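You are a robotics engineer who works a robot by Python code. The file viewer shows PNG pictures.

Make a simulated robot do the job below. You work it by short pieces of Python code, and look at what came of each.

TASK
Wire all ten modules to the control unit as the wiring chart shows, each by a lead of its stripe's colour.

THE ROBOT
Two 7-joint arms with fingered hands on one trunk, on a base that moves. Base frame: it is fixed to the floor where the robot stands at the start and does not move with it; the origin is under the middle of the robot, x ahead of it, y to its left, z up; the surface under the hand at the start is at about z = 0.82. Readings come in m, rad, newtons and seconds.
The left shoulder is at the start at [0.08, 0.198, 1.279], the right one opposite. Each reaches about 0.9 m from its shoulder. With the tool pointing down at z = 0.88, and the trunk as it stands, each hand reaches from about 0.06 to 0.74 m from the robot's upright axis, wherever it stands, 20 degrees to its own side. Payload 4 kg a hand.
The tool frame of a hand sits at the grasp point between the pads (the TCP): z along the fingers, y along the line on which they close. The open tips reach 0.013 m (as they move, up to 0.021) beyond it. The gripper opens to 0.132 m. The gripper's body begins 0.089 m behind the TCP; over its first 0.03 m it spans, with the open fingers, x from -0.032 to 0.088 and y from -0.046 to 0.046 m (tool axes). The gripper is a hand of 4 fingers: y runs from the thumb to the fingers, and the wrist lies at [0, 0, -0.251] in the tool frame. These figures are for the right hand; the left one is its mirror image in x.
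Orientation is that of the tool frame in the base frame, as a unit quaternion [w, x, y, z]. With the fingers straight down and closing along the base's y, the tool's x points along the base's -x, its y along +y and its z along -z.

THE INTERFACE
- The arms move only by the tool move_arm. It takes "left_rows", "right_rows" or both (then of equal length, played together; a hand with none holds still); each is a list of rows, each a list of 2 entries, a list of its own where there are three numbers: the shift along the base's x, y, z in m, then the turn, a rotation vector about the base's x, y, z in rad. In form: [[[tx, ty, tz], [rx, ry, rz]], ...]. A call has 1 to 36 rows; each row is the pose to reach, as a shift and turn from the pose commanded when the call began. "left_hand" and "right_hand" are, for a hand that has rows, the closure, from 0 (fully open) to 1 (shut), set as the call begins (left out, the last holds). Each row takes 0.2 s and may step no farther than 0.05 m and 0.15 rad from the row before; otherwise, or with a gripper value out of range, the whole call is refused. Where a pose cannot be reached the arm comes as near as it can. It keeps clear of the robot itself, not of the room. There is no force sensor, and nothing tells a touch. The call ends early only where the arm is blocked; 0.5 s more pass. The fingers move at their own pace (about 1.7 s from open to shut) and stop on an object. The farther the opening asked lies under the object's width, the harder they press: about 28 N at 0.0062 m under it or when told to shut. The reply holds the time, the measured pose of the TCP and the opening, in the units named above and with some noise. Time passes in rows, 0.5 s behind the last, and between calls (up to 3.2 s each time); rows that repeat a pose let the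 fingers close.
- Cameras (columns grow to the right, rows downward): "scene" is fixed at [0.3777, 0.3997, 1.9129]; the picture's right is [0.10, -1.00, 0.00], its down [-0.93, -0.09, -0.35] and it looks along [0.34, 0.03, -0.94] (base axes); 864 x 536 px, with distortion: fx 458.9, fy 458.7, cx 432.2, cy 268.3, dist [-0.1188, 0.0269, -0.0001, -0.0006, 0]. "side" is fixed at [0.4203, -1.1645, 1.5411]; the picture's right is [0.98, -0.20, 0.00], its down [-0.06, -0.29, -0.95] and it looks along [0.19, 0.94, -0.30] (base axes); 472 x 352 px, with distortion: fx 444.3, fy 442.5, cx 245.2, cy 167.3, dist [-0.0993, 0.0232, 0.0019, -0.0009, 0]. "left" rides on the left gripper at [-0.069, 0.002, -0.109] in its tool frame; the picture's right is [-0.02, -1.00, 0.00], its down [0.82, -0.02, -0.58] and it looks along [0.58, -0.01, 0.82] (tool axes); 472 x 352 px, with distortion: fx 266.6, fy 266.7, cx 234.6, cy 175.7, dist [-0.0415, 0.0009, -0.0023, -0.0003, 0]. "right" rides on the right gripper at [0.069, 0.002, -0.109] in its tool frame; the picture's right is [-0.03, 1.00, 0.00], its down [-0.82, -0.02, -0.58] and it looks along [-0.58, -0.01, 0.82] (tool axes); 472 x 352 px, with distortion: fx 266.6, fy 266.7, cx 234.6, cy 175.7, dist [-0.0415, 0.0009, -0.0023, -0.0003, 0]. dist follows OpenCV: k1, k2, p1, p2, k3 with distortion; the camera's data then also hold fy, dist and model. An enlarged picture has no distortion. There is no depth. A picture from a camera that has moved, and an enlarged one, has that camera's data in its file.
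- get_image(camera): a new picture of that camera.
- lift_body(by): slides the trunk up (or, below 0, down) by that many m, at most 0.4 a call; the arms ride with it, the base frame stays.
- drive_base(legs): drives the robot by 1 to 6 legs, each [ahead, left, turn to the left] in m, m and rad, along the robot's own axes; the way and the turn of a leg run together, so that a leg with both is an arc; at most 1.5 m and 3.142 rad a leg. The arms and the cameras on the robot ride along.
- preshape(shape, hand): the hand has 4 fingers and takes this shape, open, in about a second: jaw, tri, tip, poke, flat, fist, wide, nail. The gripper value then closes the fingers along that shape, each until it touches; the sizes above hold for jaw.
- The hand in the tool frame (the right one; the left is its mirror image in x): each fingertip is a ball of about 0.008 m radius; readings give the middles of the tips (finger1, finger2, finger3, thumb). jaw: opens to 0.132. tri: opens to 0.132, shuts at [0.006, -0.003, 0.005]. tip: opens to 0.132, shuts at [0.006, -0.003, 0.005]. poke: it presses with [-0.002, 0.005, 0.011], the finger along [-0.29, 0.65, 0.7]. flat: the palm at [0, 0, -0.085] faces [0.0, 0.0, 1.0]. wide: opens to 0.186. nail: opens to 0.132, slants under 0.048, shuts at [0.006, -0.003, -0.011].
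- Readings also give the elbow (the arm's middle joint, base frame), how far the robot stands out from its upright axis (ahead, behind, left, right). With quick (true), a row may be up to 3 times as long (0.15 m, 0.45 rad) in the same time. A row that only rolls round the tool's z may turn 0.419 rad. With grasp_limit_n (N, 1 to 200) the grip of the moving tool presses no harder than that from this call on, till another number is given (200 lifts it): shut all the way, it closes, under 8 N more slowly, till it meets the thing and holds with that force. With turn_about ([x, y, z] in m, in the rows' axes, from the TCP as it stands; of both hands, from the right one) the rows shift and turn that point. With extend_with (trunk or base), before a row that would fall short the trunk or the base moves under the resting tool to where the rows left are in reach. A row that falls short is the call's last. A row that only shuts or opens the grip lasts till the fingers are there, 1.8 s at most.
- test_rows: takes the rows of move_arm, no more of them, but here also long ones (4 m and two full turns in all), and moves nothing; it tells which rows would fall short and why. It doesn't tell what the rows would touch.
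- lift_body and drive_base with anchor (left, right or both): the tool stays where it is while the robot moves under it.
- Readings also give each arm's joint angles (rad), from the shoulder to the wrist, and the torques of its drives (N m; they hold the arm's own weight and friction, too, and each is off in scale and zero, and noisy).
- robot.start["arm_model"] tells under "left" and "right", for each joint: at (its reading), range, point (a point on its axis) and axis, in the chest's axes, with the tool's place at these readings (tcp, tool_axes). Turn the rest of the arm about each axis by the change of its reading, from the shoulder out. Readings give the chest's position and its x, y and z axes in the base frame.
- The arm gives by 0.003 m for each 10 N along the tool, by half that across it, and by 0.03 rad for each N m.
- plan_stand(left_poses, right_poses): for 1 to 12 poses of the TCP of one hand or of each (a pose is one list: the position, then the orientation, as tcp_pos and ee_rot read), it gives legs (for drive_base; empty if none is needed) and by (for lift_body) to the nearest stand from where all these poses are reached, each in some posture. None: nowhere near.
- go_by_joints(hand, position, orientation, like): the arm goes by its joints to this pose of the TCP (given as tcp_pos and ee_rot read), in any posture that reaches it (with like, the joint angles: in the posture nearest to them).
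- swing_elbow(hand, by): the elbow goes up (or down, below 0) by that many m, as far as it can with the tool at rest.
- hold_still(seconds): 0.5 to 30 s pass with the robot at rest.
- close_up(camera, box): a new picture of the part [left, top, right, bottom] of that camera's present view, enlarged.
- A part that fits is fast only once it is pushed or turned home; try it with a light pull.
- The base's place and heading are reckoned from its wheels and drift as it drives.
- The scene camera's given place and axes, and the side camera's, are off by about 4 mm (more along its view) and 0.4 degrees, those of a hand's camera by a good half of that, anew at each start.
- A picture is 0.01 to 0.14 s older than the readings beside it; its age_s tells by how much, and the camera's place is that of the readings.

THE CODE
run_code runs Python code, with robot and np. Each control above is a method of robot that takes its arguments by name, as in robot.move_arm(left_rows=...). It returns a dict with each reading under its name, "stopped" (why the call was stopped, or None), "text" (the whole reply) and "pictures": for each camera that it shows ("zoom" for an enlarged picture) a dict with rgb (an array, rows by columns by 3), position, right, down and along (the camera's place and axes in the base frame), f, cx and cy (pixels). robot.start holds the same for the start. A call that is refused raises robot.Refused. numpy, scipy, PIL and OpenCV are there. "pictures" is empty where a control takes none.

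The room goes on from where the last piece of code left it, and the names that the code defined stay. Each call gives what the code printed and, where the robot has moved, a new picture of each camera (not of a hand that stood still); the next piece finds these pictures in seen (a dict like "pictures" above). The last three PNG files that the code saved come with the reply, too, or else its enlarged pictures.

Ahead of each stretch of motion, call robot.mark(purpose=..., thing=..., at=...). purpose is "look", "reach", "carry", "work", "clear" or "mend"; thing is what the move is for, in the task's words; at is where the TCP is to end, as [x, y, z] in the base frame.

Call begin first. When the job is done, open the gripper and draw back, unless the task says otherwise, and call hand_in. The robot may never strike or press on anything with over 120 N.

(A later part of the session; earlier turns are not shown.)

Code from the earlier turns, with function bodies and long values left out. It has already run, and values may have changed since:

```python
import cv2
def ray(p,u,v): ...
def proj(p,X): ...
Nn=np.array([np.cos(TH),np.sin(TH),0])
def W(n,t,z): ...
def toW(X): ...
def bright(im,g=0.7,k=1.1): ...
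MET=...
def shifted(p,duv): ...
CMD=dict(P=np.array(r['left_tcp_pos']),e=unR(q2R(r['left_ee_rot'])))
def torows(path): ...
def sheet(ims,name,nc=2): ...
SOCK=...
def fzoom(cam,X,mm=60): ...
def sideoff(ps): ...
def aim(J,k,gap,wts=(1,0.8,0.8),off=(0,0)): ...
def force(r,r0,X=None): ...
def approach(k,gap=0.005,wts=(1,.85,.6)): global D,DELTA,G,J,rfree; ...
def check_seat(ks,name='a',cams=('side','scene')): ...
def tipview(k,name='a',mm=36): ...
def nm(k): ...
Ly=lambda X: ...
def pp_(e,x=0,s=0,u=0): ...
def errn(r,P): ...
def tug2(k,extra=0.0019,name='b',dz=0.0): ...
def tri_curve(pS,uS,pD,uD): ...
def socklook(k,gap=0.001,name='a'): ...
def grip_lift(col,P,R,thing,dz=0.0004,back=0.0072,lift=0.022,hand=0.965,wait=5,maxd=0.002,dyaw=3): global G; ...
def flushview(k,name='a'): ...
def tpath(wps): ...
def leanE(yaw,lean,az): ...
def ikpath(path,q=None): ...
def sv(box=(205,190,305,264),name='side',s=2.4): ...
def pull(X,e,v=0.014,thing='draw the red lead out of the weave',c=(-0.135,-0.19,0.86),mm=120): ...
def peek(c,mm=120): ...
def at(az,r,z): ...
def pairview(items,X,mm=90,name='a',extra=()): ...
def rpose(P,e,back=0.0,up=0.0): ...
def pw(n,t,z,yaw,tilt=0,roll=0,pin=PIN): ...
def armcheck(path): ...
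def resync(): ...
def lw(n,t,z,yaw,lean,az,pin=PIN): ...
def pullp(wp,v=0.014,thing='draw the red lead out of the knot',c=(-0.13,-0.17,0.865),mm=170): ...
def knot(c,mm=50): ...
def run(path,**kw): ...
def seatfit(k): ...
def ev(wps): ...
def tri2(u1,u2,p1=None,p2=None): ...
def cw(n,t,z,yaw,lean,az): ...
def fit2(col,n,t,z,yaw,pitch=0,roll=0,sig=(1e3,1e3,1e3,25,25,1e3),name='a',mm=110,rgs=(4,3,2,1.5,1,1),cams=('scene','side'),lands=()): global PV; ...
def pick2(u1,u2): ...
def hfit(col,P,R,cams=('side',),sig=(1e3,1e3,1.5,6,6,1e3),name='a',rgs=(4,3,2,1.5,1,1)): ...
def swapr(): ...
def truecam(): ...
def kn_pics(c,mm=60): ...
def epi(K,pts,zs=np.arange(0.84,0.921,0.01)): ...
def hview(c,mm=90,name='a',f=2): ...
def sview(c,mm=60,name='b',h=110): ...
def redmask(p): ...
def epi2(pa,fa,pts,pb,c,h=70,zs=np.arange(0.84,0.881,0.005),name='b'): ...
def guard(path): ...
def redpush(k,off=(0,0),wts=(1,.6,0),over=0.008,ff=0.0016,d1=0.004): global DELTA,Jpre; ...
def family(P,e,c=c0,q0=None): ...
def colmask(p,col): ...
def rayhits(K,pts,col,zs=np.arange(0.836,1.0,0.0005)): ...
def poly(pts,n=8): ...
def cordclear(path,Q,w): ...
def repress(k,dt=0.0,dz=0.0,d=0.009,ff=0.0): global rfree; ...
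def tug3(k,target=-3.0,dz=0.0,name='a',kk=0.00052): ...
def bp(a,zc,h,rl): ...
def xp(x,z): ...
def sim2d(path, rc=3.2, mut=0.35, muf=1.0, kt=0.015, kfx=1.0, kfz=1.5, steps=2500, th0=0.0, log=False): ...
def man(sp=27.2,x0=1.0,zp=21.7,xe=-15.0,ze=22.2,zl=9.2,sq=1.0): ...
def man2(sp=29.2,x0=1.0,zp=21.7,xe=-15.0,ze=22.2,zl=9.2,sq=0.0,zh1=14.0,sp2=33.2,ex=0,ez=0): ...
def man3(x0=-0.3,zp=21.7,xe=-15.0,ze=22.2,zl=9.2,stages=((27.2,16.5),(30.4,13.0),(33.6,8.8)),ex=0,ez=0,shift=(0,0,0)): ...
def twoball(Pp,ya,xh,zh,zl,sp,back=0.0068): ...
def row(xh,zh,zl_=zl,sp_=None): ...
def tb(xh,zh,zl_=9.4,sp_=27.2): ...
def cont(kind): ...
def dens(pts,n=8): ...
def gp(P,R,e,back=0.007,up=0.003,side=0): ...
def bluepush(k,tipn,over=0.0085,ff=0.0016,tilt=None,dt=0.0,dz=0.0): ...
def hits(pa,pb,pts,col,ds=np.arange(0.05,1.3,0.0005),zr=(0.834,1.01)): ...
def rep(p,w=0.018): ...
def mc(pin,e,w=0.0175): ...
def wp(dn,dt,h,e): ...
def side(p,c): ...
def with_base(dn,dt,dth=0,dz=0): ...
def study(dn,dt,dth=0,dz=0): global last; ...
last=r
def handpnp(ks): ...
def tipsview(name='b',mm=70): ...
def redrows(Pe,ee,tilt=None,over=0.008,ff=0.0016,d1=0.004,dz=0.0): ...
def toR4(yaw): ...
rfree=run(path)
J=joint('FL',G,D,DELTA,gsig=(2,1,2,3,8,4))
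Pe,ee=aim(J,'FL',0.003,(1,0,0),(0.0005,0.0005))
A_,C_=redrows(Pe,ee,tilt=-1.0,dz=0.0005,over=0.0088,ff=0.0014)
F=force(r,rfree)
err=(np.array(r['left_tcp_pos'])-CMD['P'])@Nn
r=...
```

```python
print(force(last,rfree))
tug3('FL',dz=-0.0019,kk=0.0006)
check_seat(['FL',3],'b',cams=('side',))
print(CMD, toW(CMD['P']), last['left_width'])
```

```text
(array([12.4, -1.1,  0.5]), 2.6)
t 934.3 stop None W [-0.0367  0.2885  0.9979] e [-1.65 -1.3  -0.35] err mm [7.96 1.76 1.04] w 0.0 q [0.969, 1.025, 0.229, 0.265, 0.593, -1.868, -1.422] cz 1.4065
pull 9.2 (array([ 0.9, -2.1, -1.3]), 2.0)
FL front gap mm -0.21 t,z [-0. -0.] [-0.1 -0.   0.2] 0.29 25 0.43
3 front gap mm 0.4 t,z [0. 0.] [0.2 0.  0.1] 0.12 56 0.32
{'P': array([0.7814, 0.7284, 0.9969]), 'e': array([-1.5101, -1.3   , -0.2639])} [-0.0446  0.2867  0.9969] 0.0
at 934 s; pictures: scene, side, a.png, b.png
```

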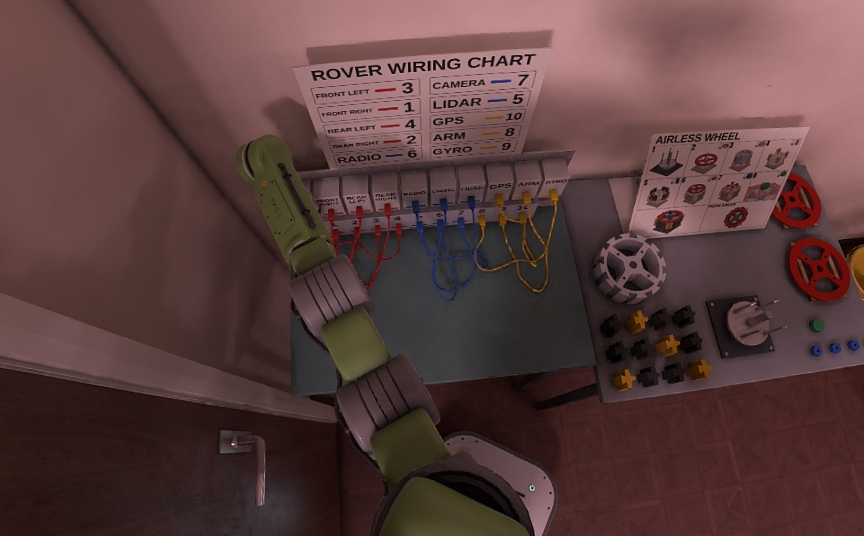

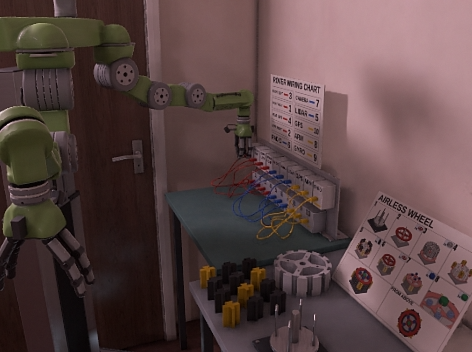

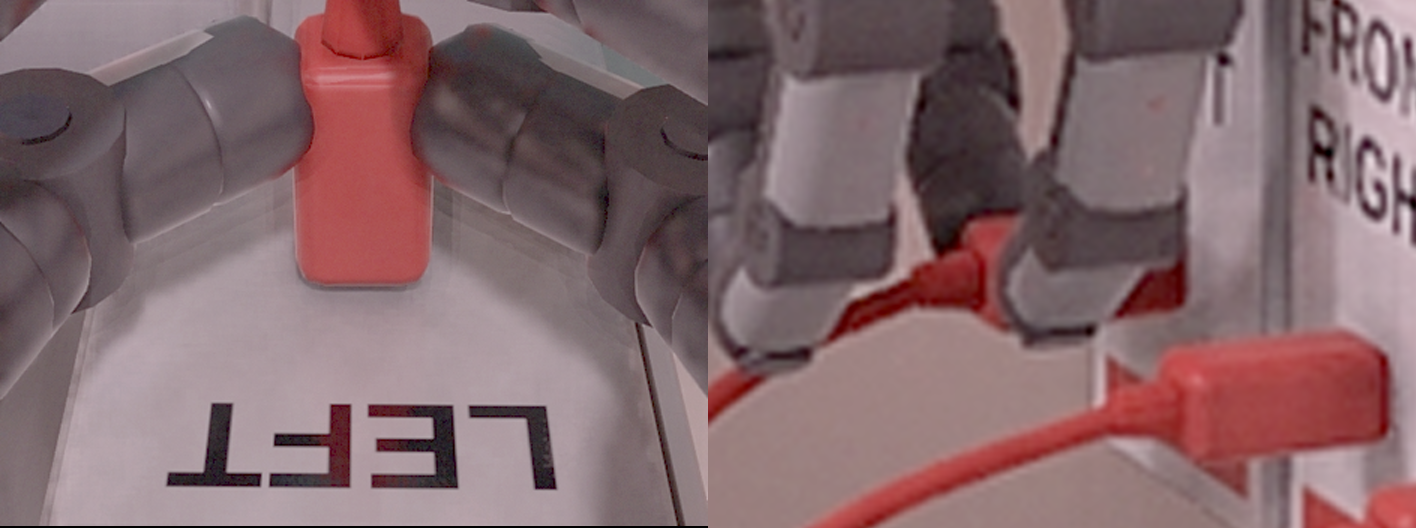

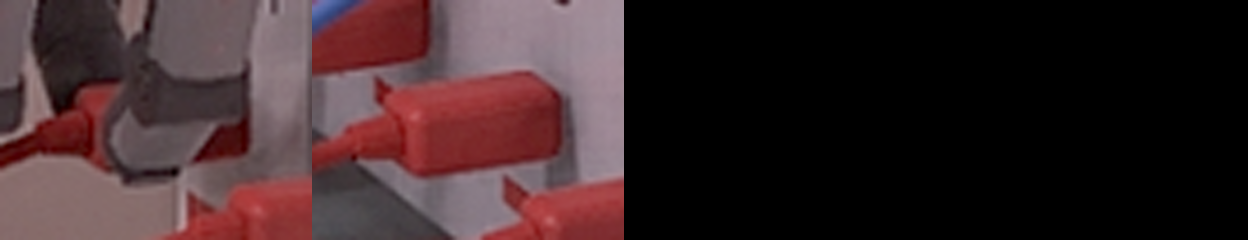

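```python
tug3('FL',target=-2.5,dz=0,kk=0.0006)
check_seat(['FL',3],None,cams=('side',))
```

```text
t 934.9 stop None W [-0.0371  0.2883  0.9976] e [-1.65 -1.2  -0.59] err mm [9.56 1.64 0.74] w 0.0 q [0.97, 0.993, 0.267, 0.271, 0.602, -1.883, -1.417] cz 1.4068
pull 2.0 (array([-3.6, -1.8,  0.2]), 2.3)
FL front gap mm -0.09 t,z [-0.1 -0.2] [0.  1.  0.2] 0.29 26 0.43
3 front gap mm 0.37 t,z [0. 0.] [0.2 0.1 0.1] 0.08 56 0.32
at 935 s; pictures: scene, side, a.png
```

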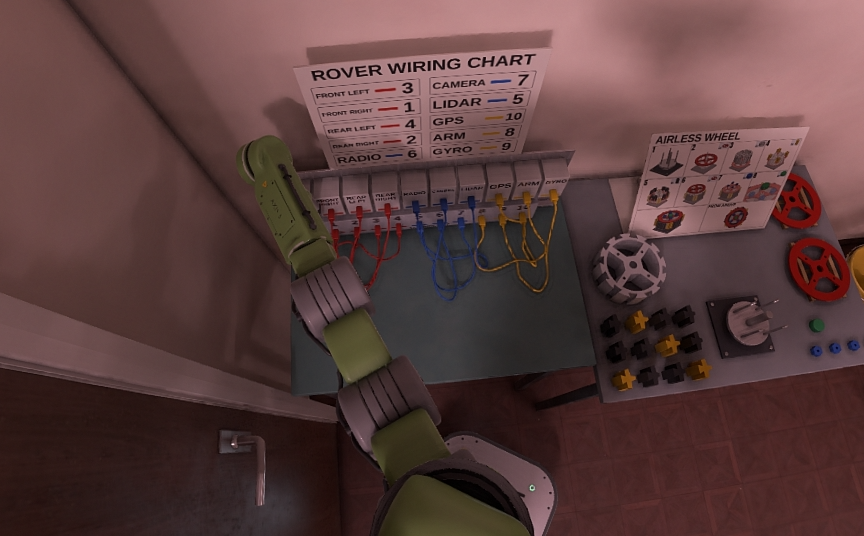

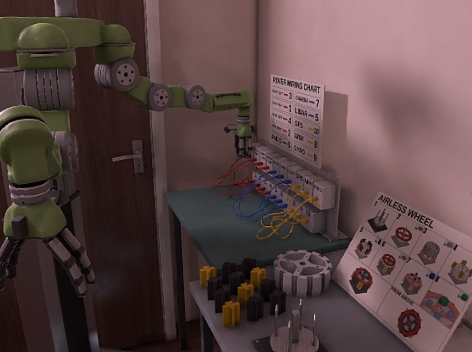

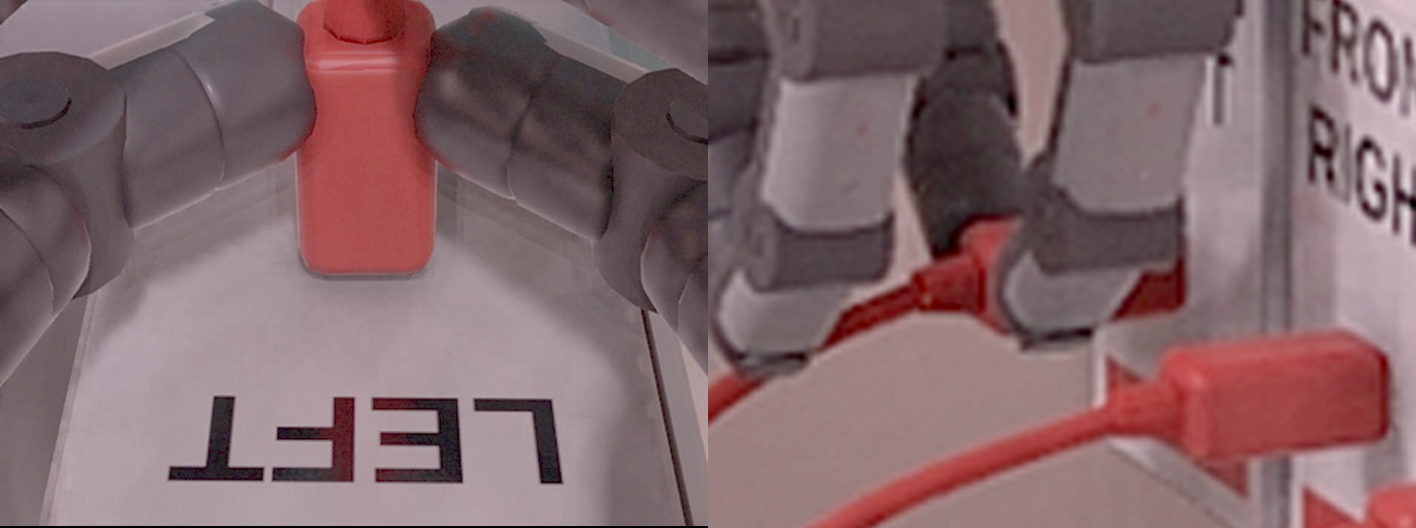

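```python
check_seat([1,2,3,4,5,6,7,8,9,10],'a')
check_seat(['FR','RL','RR','RADIO','CAMERA','LIDAR','GPS','ARM','GYRO'],'b')
```

```text
1 front gap mm 0.34 t,z [0.7 0.2] [ 1.   0.5 -1. ] 0.64 129 0.17
2 front gap mm -0.21 t,z [-0.2  0.1] [-3.6 -1.6  0.5] 0.73 148 0.16
3 front gap mm 0.36 t,z [ 0.2 -0. ] [ 0.7 -0.4  1.3] 0.2 151 0.14
4 front gap mm 0.12 t,z [-0.2 -0.2] [ 0.9  2.  -2.3] 0.46 147 0.15
5 front gap mm -0.1 t,z [-0.3 -0.1] [ 0.8 -0.  -0. ] 0.19 150 0.13
6 front gap mm 0.57 t,z [-0.7  0. ] [ 1.8  0.  -1.4] 0.17 154 0.12
7 front gap mm 0.19 t,z [-0.   0.3] [-0.5  0.1 -2.1] 0.23 160 0.13
8 front gap mm -0.25 t,z [0.1 0.1] [-0.8  0.2 -1.8] 0.36 155 0.13
9 front gap mm -0.02 t,z [0.  0.1] [-0.4  0.5 -0.2] 0.19 153 0.13
10 front gap mm -0.14 t,z [0.1 0.3] [-0.1 -0.2 -0.7] 0.22 157 0.11
FR front gap mm -0.17 t,z [ 0.2 -0. ] [ 1.1 -1.2  1.7] 0.26 153 0.14
RL front gap mm -0.2 t,z [ 0.2 -0.2] [ 0.7 -0.5  2.5] 0.25 156 0.13
RR front gap mm -0.08 t,z [-0.2 -0.1] [ 1.3 -0.8  1.2] 0.2 156 0.13
RADIO front gap mm 0.04 t,z [-0.6  0. ] [ 1.6 -0.9 -0. ] 0.23 161 0.12
CAMERA front gap mm 0.05 t,z [-0.5  0.4] [ 0.6 -1.7 -1.8] 0.28 167 0.12
LIDAR front gap mm -0.13 t,z [-0.1  0.2] [-0.9 -1.1 -2. ] 0.29 170 0.11
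GPS front gap mm -0.13 t,z [ 0.  -0.3] [-0.   0.7 -1.5] 0.25 174 0.11
ARM front gap mm 0.21 t,z [-0.3 -0.2] [ 0.6  0.9 -1.3] 0.24 168 0.1
GYRO front gap mm -0.09 t,z [ 0.1 -0.1] [-0.1  0.5 -0.5] 0.19 168 0.1
at 935 s; pictures: a.png, b.png
```

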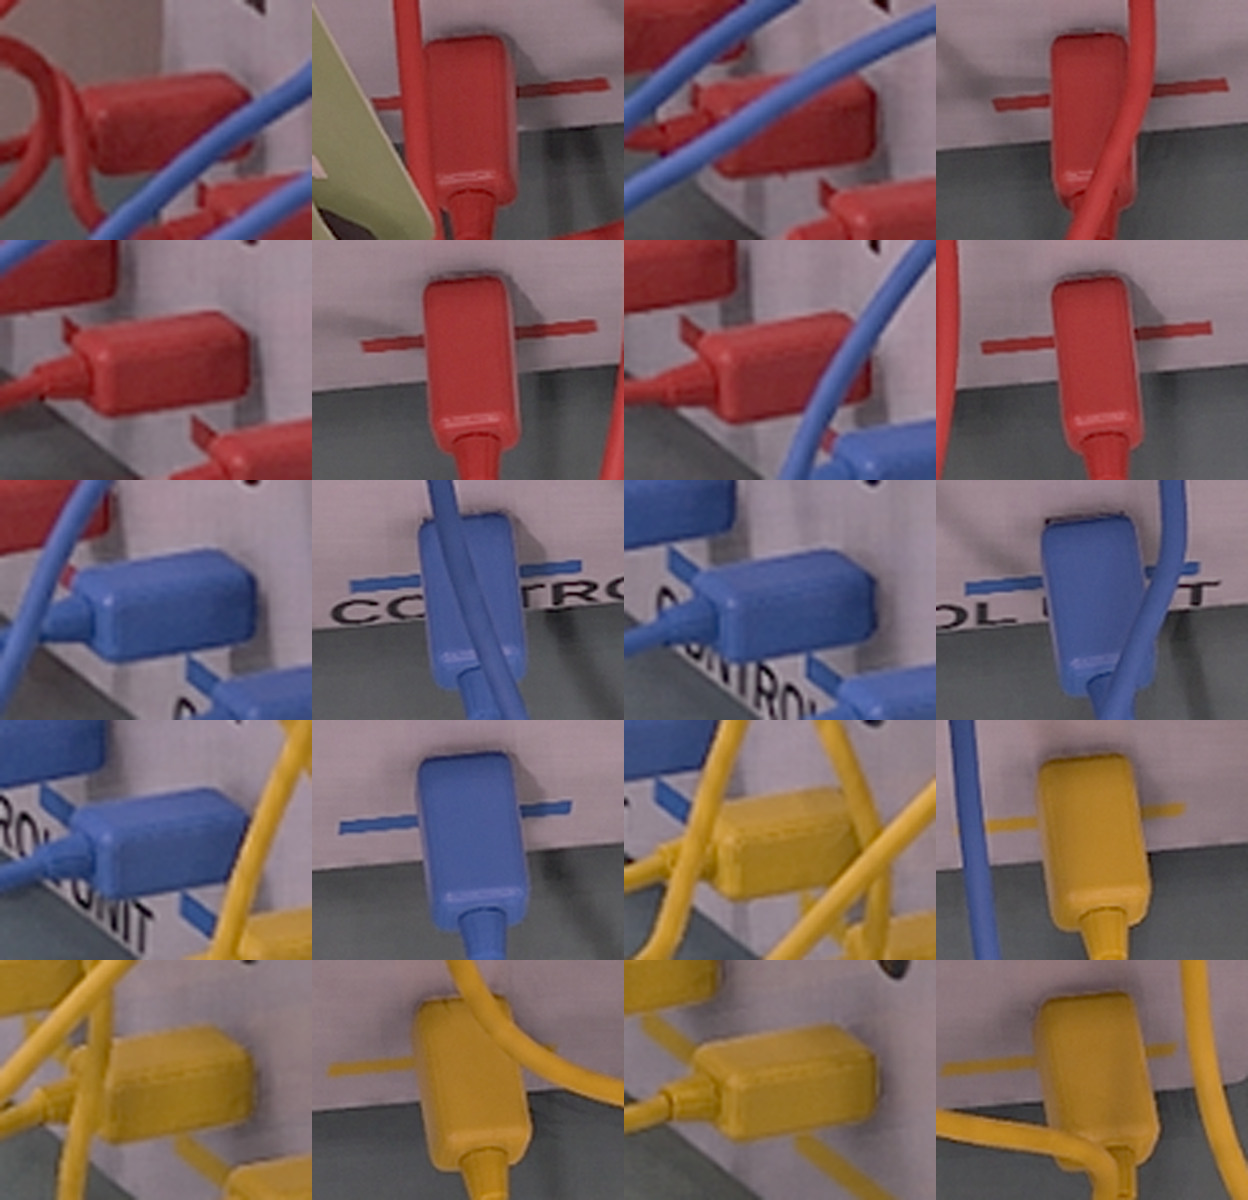

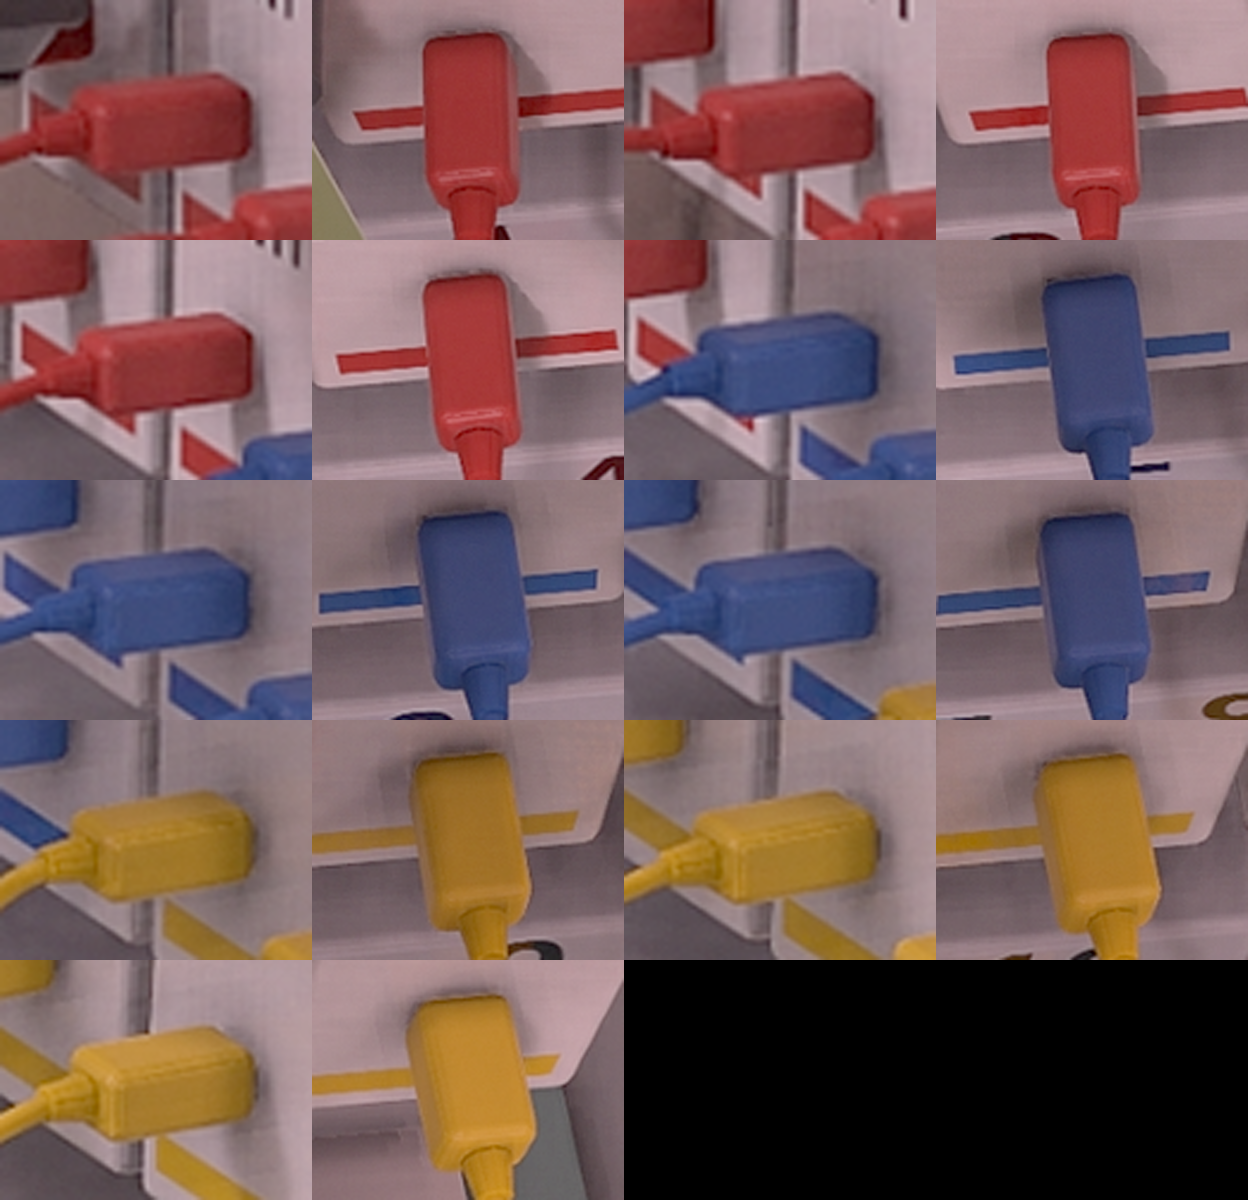

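```python
peek((-0.10,-0.026,0.92),260)
```

```text
at 935 s; pictures: b.png, c.png
```

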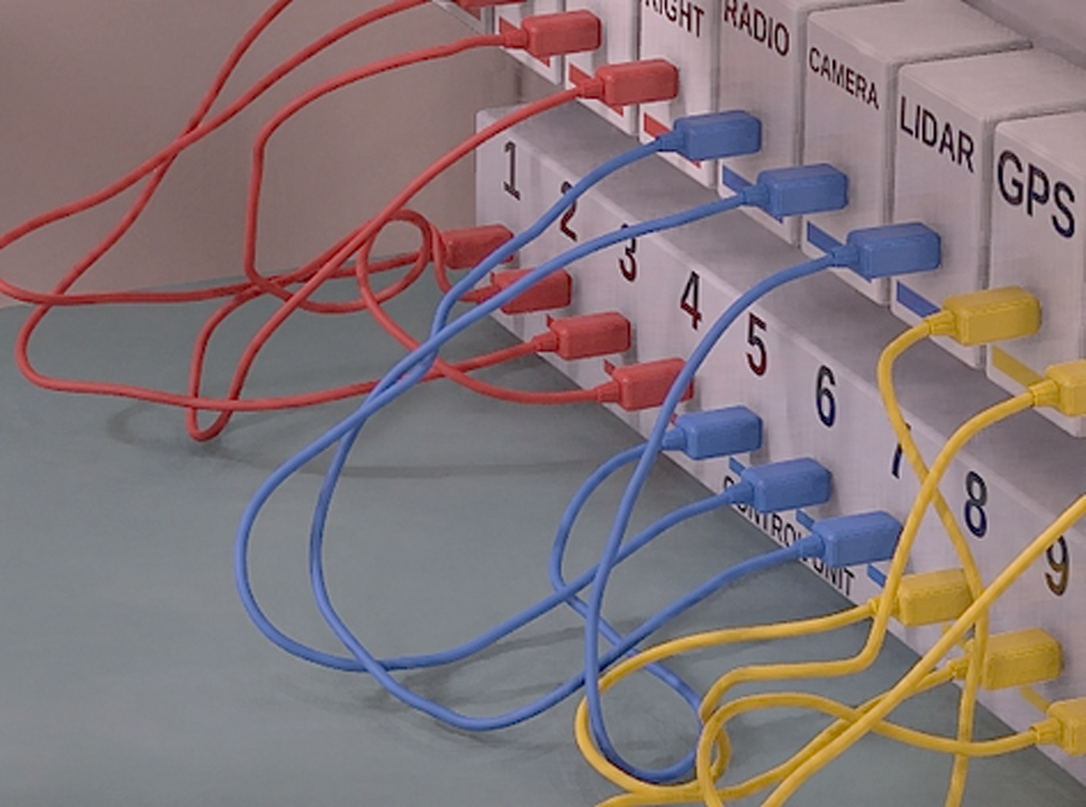

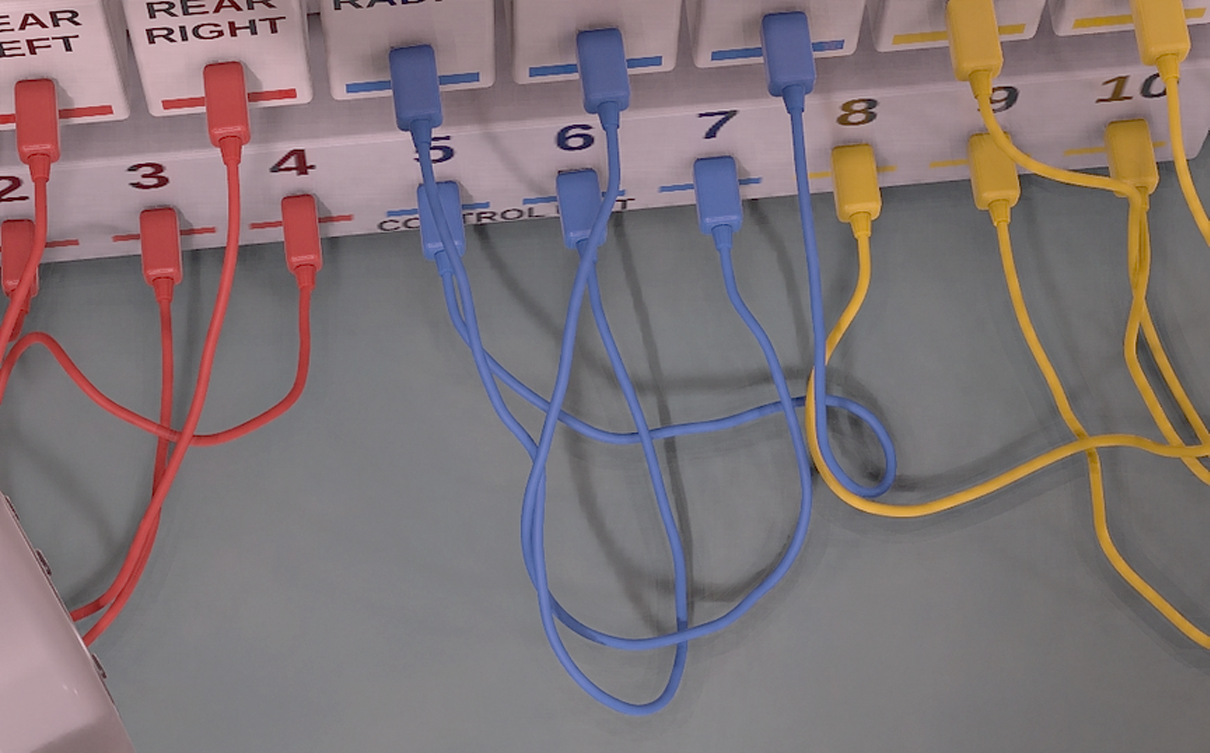

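```python
ims=[]
for k in (5,6,7,3):
    for cam in ('scene','side'):
        P=W(*(SOCK[k]-[0.003,0,0]))
        acc=[]
        for i in range(6):
            p=fzoom(cam,P);acc.append(p['rgb'].astype(float))
        if cam=='side': p=shifted(p,sideoff(p))
        u=proj(p,P)[0];hh=int(0.014*p['f']/((P-p['position'])@p['along']))
        im=np.mean(acc,0).astype(np.uint8);x0,y0=int(u[0]-1.3*hh),int(u[1]-hh)
        ims.append(cv2.resize(bright(im[y0:y0+2*hh,x0:x0+int(2.6*hh)],.6),(364,280),interpolation=cv2.INTER_CUBIC))
sheet(ims,'a',4)
```

```text
at 935 s; pictures: a.png
```

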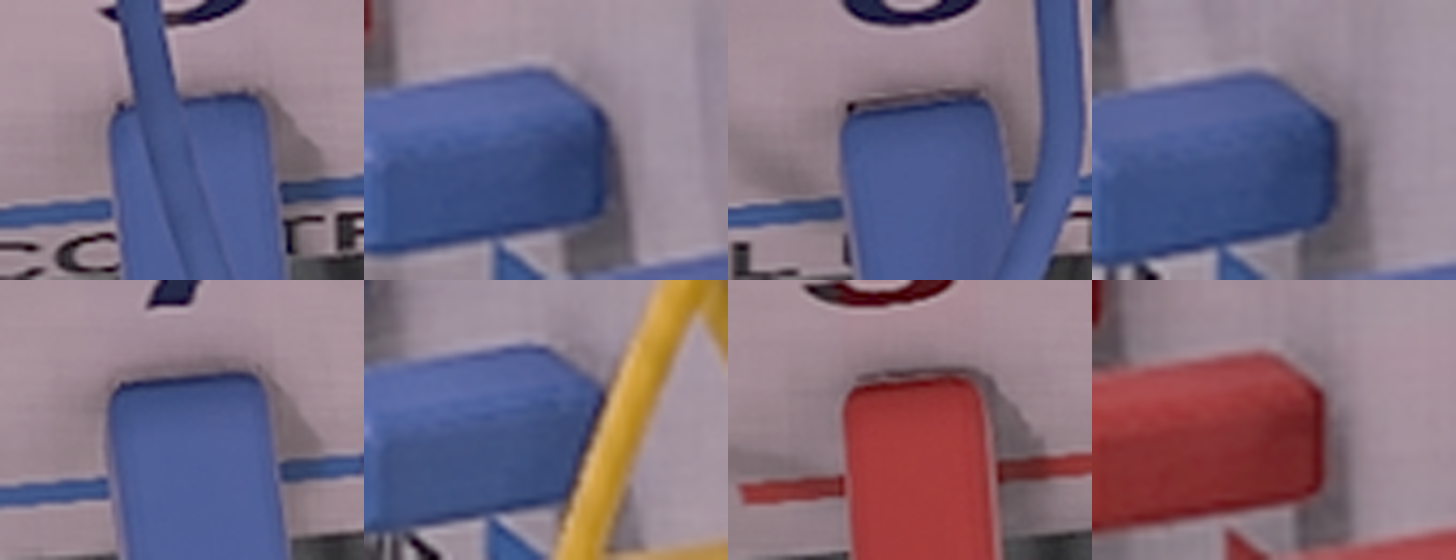

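```python
import os
found=[]
def walk(o,name,d=0):
    if isinstance(o,dict):
        if 'rgb' in o and 'position' in o: found.append((name,o));return
        if d<3:
            for k,v in list(o.items())[:60]: walk(v,f'{name}[{k!r}]',d+1)
    elif isinstance(o,(list,tuple)) and d<3 and len(o)<60:
        for i,v in enumerate(o): walk(v,f'{name}[{i}]',d+1)
for k_,v_ in list(globals().items()):
    if k_ not in ('found','__builtins__'): walk(v_,k_)
print(len(found))
for name,p_ in found:
    try:
        o=[]
        for k in (3,6):
            X=W(*SOCK[k]);u=proj(p_,X)[0];dd=(X-np.array(p_['position']))@np.array(p_['along'])
            if dd>0 and 0<u[0]<p_['rgb'].shape[1] and 0<u[1]<p_['rgb'].shape[0] and p_['f']/dd>1200: o.append((k,int(p_['f']/dd)))
        if o: print(name,o,p_['rgb'].shape)
    except Exception as e: pass
print(os.listdir('.'))
print(MET)
```

```text
113
Z['s1'] [(3, 2366)] (538, 864, 3)
Z['s2'] [(6, 2357)] (538, 864, 3)
Z['d4'] [(3, 1347)] (351, 472, 3)
Z['d5'] [(6, 1239)] (351, 472, 3)
Z['d6'] [(6, 1236)] (351, 472, 3)
s1 [(3, 2366)] (538, 864, 3)
s2 [(6, 2357)] (538, 864, 3)
TP0[0] [(3, 2070), (6, 2060)] (538, 864, 3)
TP0[1] [(6, 2051)] (538, 864, 3)
p [(3, 1393), (6, 1501)] (351, 472, 3)
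REF['sc'][0] [(3, 2429)] (538, 864, 3)
REF['sc'][1] [(3, 2457), (6, 2446)] (538, 864, 3)
REF['sc'][2] [(6, 2420)] (538, 864, 3)
REF['sd'][0] [(3, 1392), (6, 1499)] (351, 472, 3)
REF['sd'][1] [(3, 1390), (6, 1497)] (351, 472, 3)
REF['sd'][2] [(6, 1490)] (351, 472, 3)
REF['plugs'][0] [(3, 2459)] (538, 864, 3)
REF['sdplugs'][1] [(6, 1495)] (351, 472, 3)
pf [(3, 2048)] (351, 472, 3)
pa [(3, 3947)] (351, 472, 3)
TP[0] [(3, 2069), (6, 2060)] (538, 864, 3)
TP[1] [(6, 2051)] (538, 864, 3)
pD [(6, 1472)] (351, 472, 3)
K['side'] [(3, 1370)] (351, 472, 3)
hz [(3, 1297), (6, 1313)] (351, 472, 3)
sz [(3, 1382), (6, 1489)] (351, 472, 3)
['s3.png', 'now.json', '.link', 'e2.png', 'w2.png', 'a2.png', 'd4.png', '.new', 'pile.png', 'a.png', 'd5.png', 'top.png', 'h1.png', '.mark', 'c2.png', 'c.png', 'd3.png', 'd2.png', 'w.png', '.shown', 's2.png', 'h2.png', 's1.png', 'printed.txt', 'd6.png', 'pics', 'e3.png', 'd1.png', 'side.png', 'b.png', 'e1.png']
{'r': {'l': 0.0092, 'w': 0.0025, 'h': 0.0025, 'ch': 0.002}, 'b': {'l': 0.0135, 'w': 0.0061, 'h': 0.0043, 'ch': 0.0027}, 'y': {'l': 0.0087, 'w': 0.0059, 'h': 0.0024, 'ch': 0.0018, 'cv': 0.0012}}
at 935 s; pictures: none, as the robot has not moved
```

```python
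peek((-0.16,-0.005,0.925),110)
```

```text
at 935 s; pictures: b.png, c.png
```

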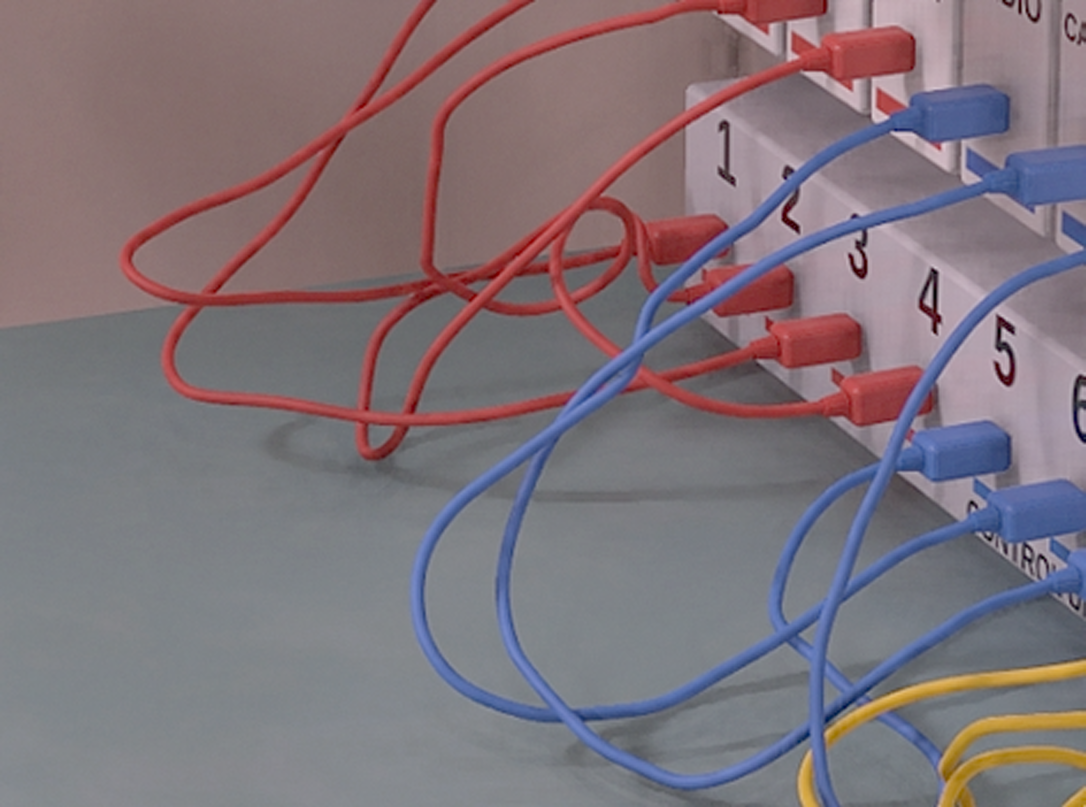

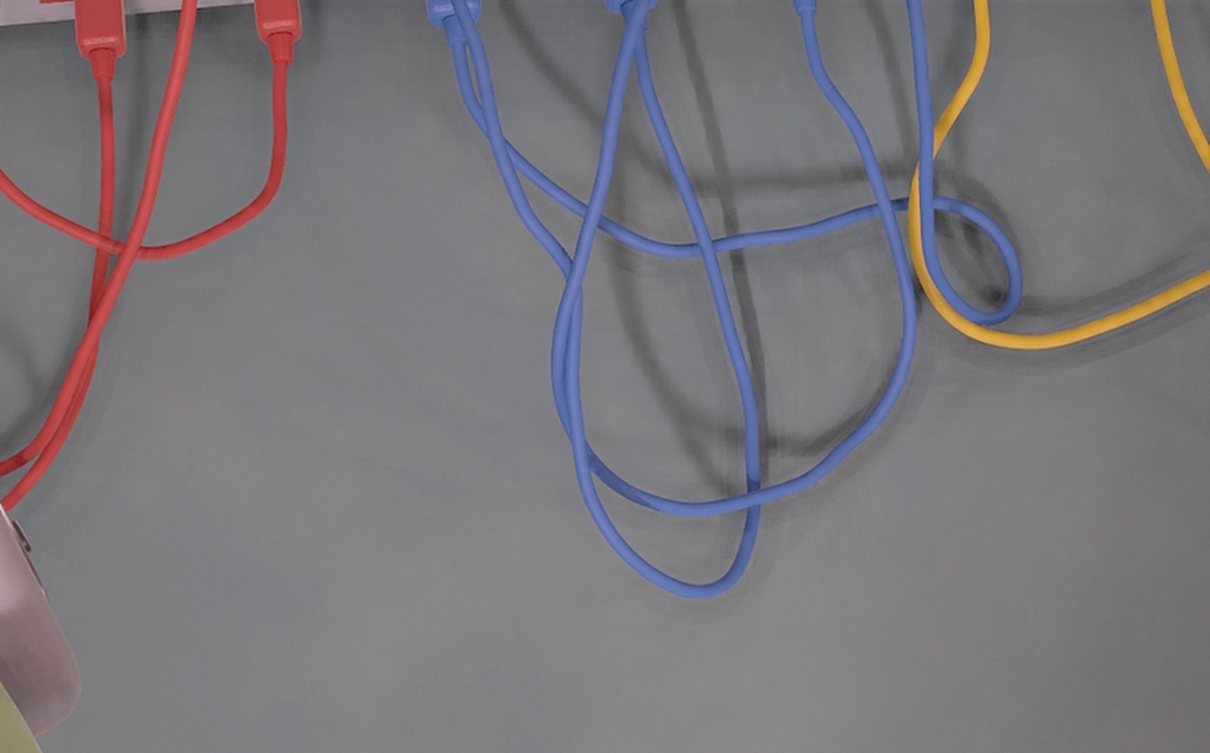

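```python
def otri(pS_,uS,pD_,uD,n=60):
    def rs(u,n):
        u=np.array(u,float);s=np.r_[0,np.cumsum(np.linalg.norm(np.diff(u,axis=0),axis=1))];ss=np.linspace(0,s[-1],n);return np.stack([np.interp(ss,s,u[:,k]) for k in (0,1)],1)
    A=rs(uS,n);B=rs(uD,4*n);ra=[ray(pS_,*u) for u in A];rb=[ray(pD_,*u) for u in B]
    C=np.zeros((n,4*n));X=np.zeros((n,4*n,3))
    o2=rb[0][0];D2=np.array([d/np.linalg.norm(d) for o,d in rb])
    for i,(o,d) in enumerate(ra):
        d=d/np.linalg.norm(d);b=D2@d;w0=o-o2;dd=d@w0;e=D2@w0;s=(b*e-dd)/(1-b*b);t=(e-b*dd)/(1-b*b)
        P1=o+s[:,None]*d;P2=o2+t[:,None]*D2;C[i]=np.linalg.norm(P1-P2,axis=1);X[i]=(P1+P2)/2
    acc=np.full(C.shape,9.0);acc[0,:3]=C[0,:3];bk=np.zeros(C.shape,int)
    for i in range(1,n):
        for j in range(4*n):
            js=np.arange(max(0,j-16),j+1);c=acc[i-1,js]+30*np.sum((X[i-1,js]-X[i,j])**2,1);m=c.argmin();acc[i,j]=c[m]+C[i,j];bk[i,j]=js[m]
    j=4*n-3+acc[-1,-3:].argmin();out=[];er=[]
    for i in range(n-1,-1,-1): out.append(X[i,j]);er.append(C[i,j]);j=bk[i,j]
    return np.array(out[::-1]),np.median(er)
X0=W(-0.10,-0.026,0.92);pD_=fzoom('side',X0,260);pD_=shifted(pD_,sideoff(pD_));pS_=fzoom('scene',X0,260)
def tr(uS,uD): 
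    c,e=otri(pS_,np.array(uS)/1.4,pD_,np.array(uD)/2.3);print('err mm',round(e*1e3,1),'len',np.linalg.norm(np.diff(c,axis=0),axis=1).sum().round(3));print(np.array([toW(x) for x in c[::5]]).round(3).tolist());return c
cCAM=tr([(610,125),(614,170),(604,220),(585,270),(570,330),(558,390),(543,450),(527,495),(527,545),(541,590),(570,620),(630,645),(700,632),(770,585),(803,520),(795,420),(765,340),(730,285),(724,245)],[(742,200),(640,230),(520,280),(440,345),(390,390),(340,445),(317,530),(325,610),(390,685),(470,722),(570,690),(680,615),(740,570),(800,548)])
cRAD=tr([(421,145),(428,180),(445,240),(465,290),(478,350),(505,410),(535,455),(538,520),(541,590),(548,640),(570,680),(610,706),(650,710),(675,680),(683,620),(680,560),(660,480),(640,420),(612,350),(597,290),(590,260)],[(655,148),(590,178),(520,240),(450,300),(435,345),(400,385),(340,420),(250,500),(240,570),(280,640),(370,668),(470,650),(570,590),(660,525),(728,496)])
cLID=tr([(796,112),(802,200),(815,300),(820,400),(825,460),(865,495),(890,465),(870,415),(820,400),(720,425),(620,438),(550,410),(480,355),(452,305),(445,275)],[(828,263),(760,292),(700,360),(655,445),(610,550),(592,650),(598,740),(650,777),(700,745),(690,695),(620,640),(560,595),(562,530),(600,470),(662,440)])
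print(SOCK[6],SOCK[3],SOCK['CAMERA'])
```

```text
err mm 0.2 len 0.42
[[-0.035, -0.033, 0.986], [-0.065, -0.028, 0.979], [-0.091, -0.016, 0.967], [-0.117, -0.006, 0.949], [-0.14, 0.005, 0.925], [-0.164, 0.004, 0.899], [-0.178, -0.019, 0.87], [-0.174, -0.053, 0.854], [-0.153, -0.084, 0.843], [-0.124, -0.097, 0.855], [-0.093, -0.095, 0.869], [-0.062, -0.084, 0.878]]
err mm 0.5 len 0.42
[[-0.036, 0.032, 0.985], [-0.066, 0.027, 0.976], [-0.093, 0.02, 0.961], [-0.121, 0.01, 0.946], [-0.145, 0.003, 0.923], [-0.173, 0.004, 0.907], [-0.199, -0.006, 0.885], [-0.201, -0.036, 0.864], [-0.164, -0.049, 0.85], [-0.128, -0.048, 0.854], [-0.096, -0.041, 0.864], [-0.063, -0.032, 0.876]]
err mm 0.2 len 0.415
[[-0.036, -0.096, 0.985], [-0.063, -0.095, 0.975], [-0.085, -0.098, 0.954], [-0.103, -0.1, 0.923], [-0.119, -0.104, 0.88], [-0.116, -0.129, 0.84], [-0.093, -0.122, 0.85], [-0.092, -0.091, 0.854], [-0.097, -0.059, 0.857], [-0.097, -0.028, 0.86], [-0.082, -0.001, 0.869], [-0.06, 0.019, 0.877]]
[ 0.    -0.026  0.881] [0.    0.13  0.881] [ 0.0002 -0.032   0.9862]
at 935 s; pictures: 3032_zoom.png, 3033_zoom.png
```

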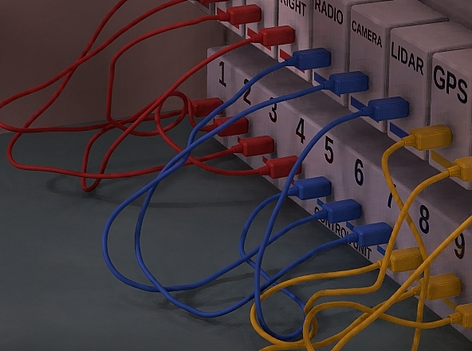

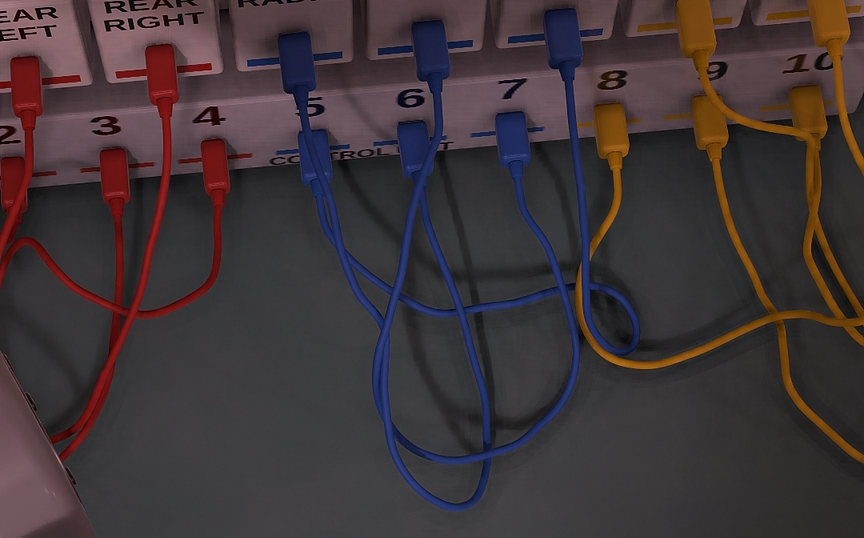

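```python
peek((-0.11,0.16,0.92),260)
```

```text
at 935 s; pictures: b.png, c.png
```

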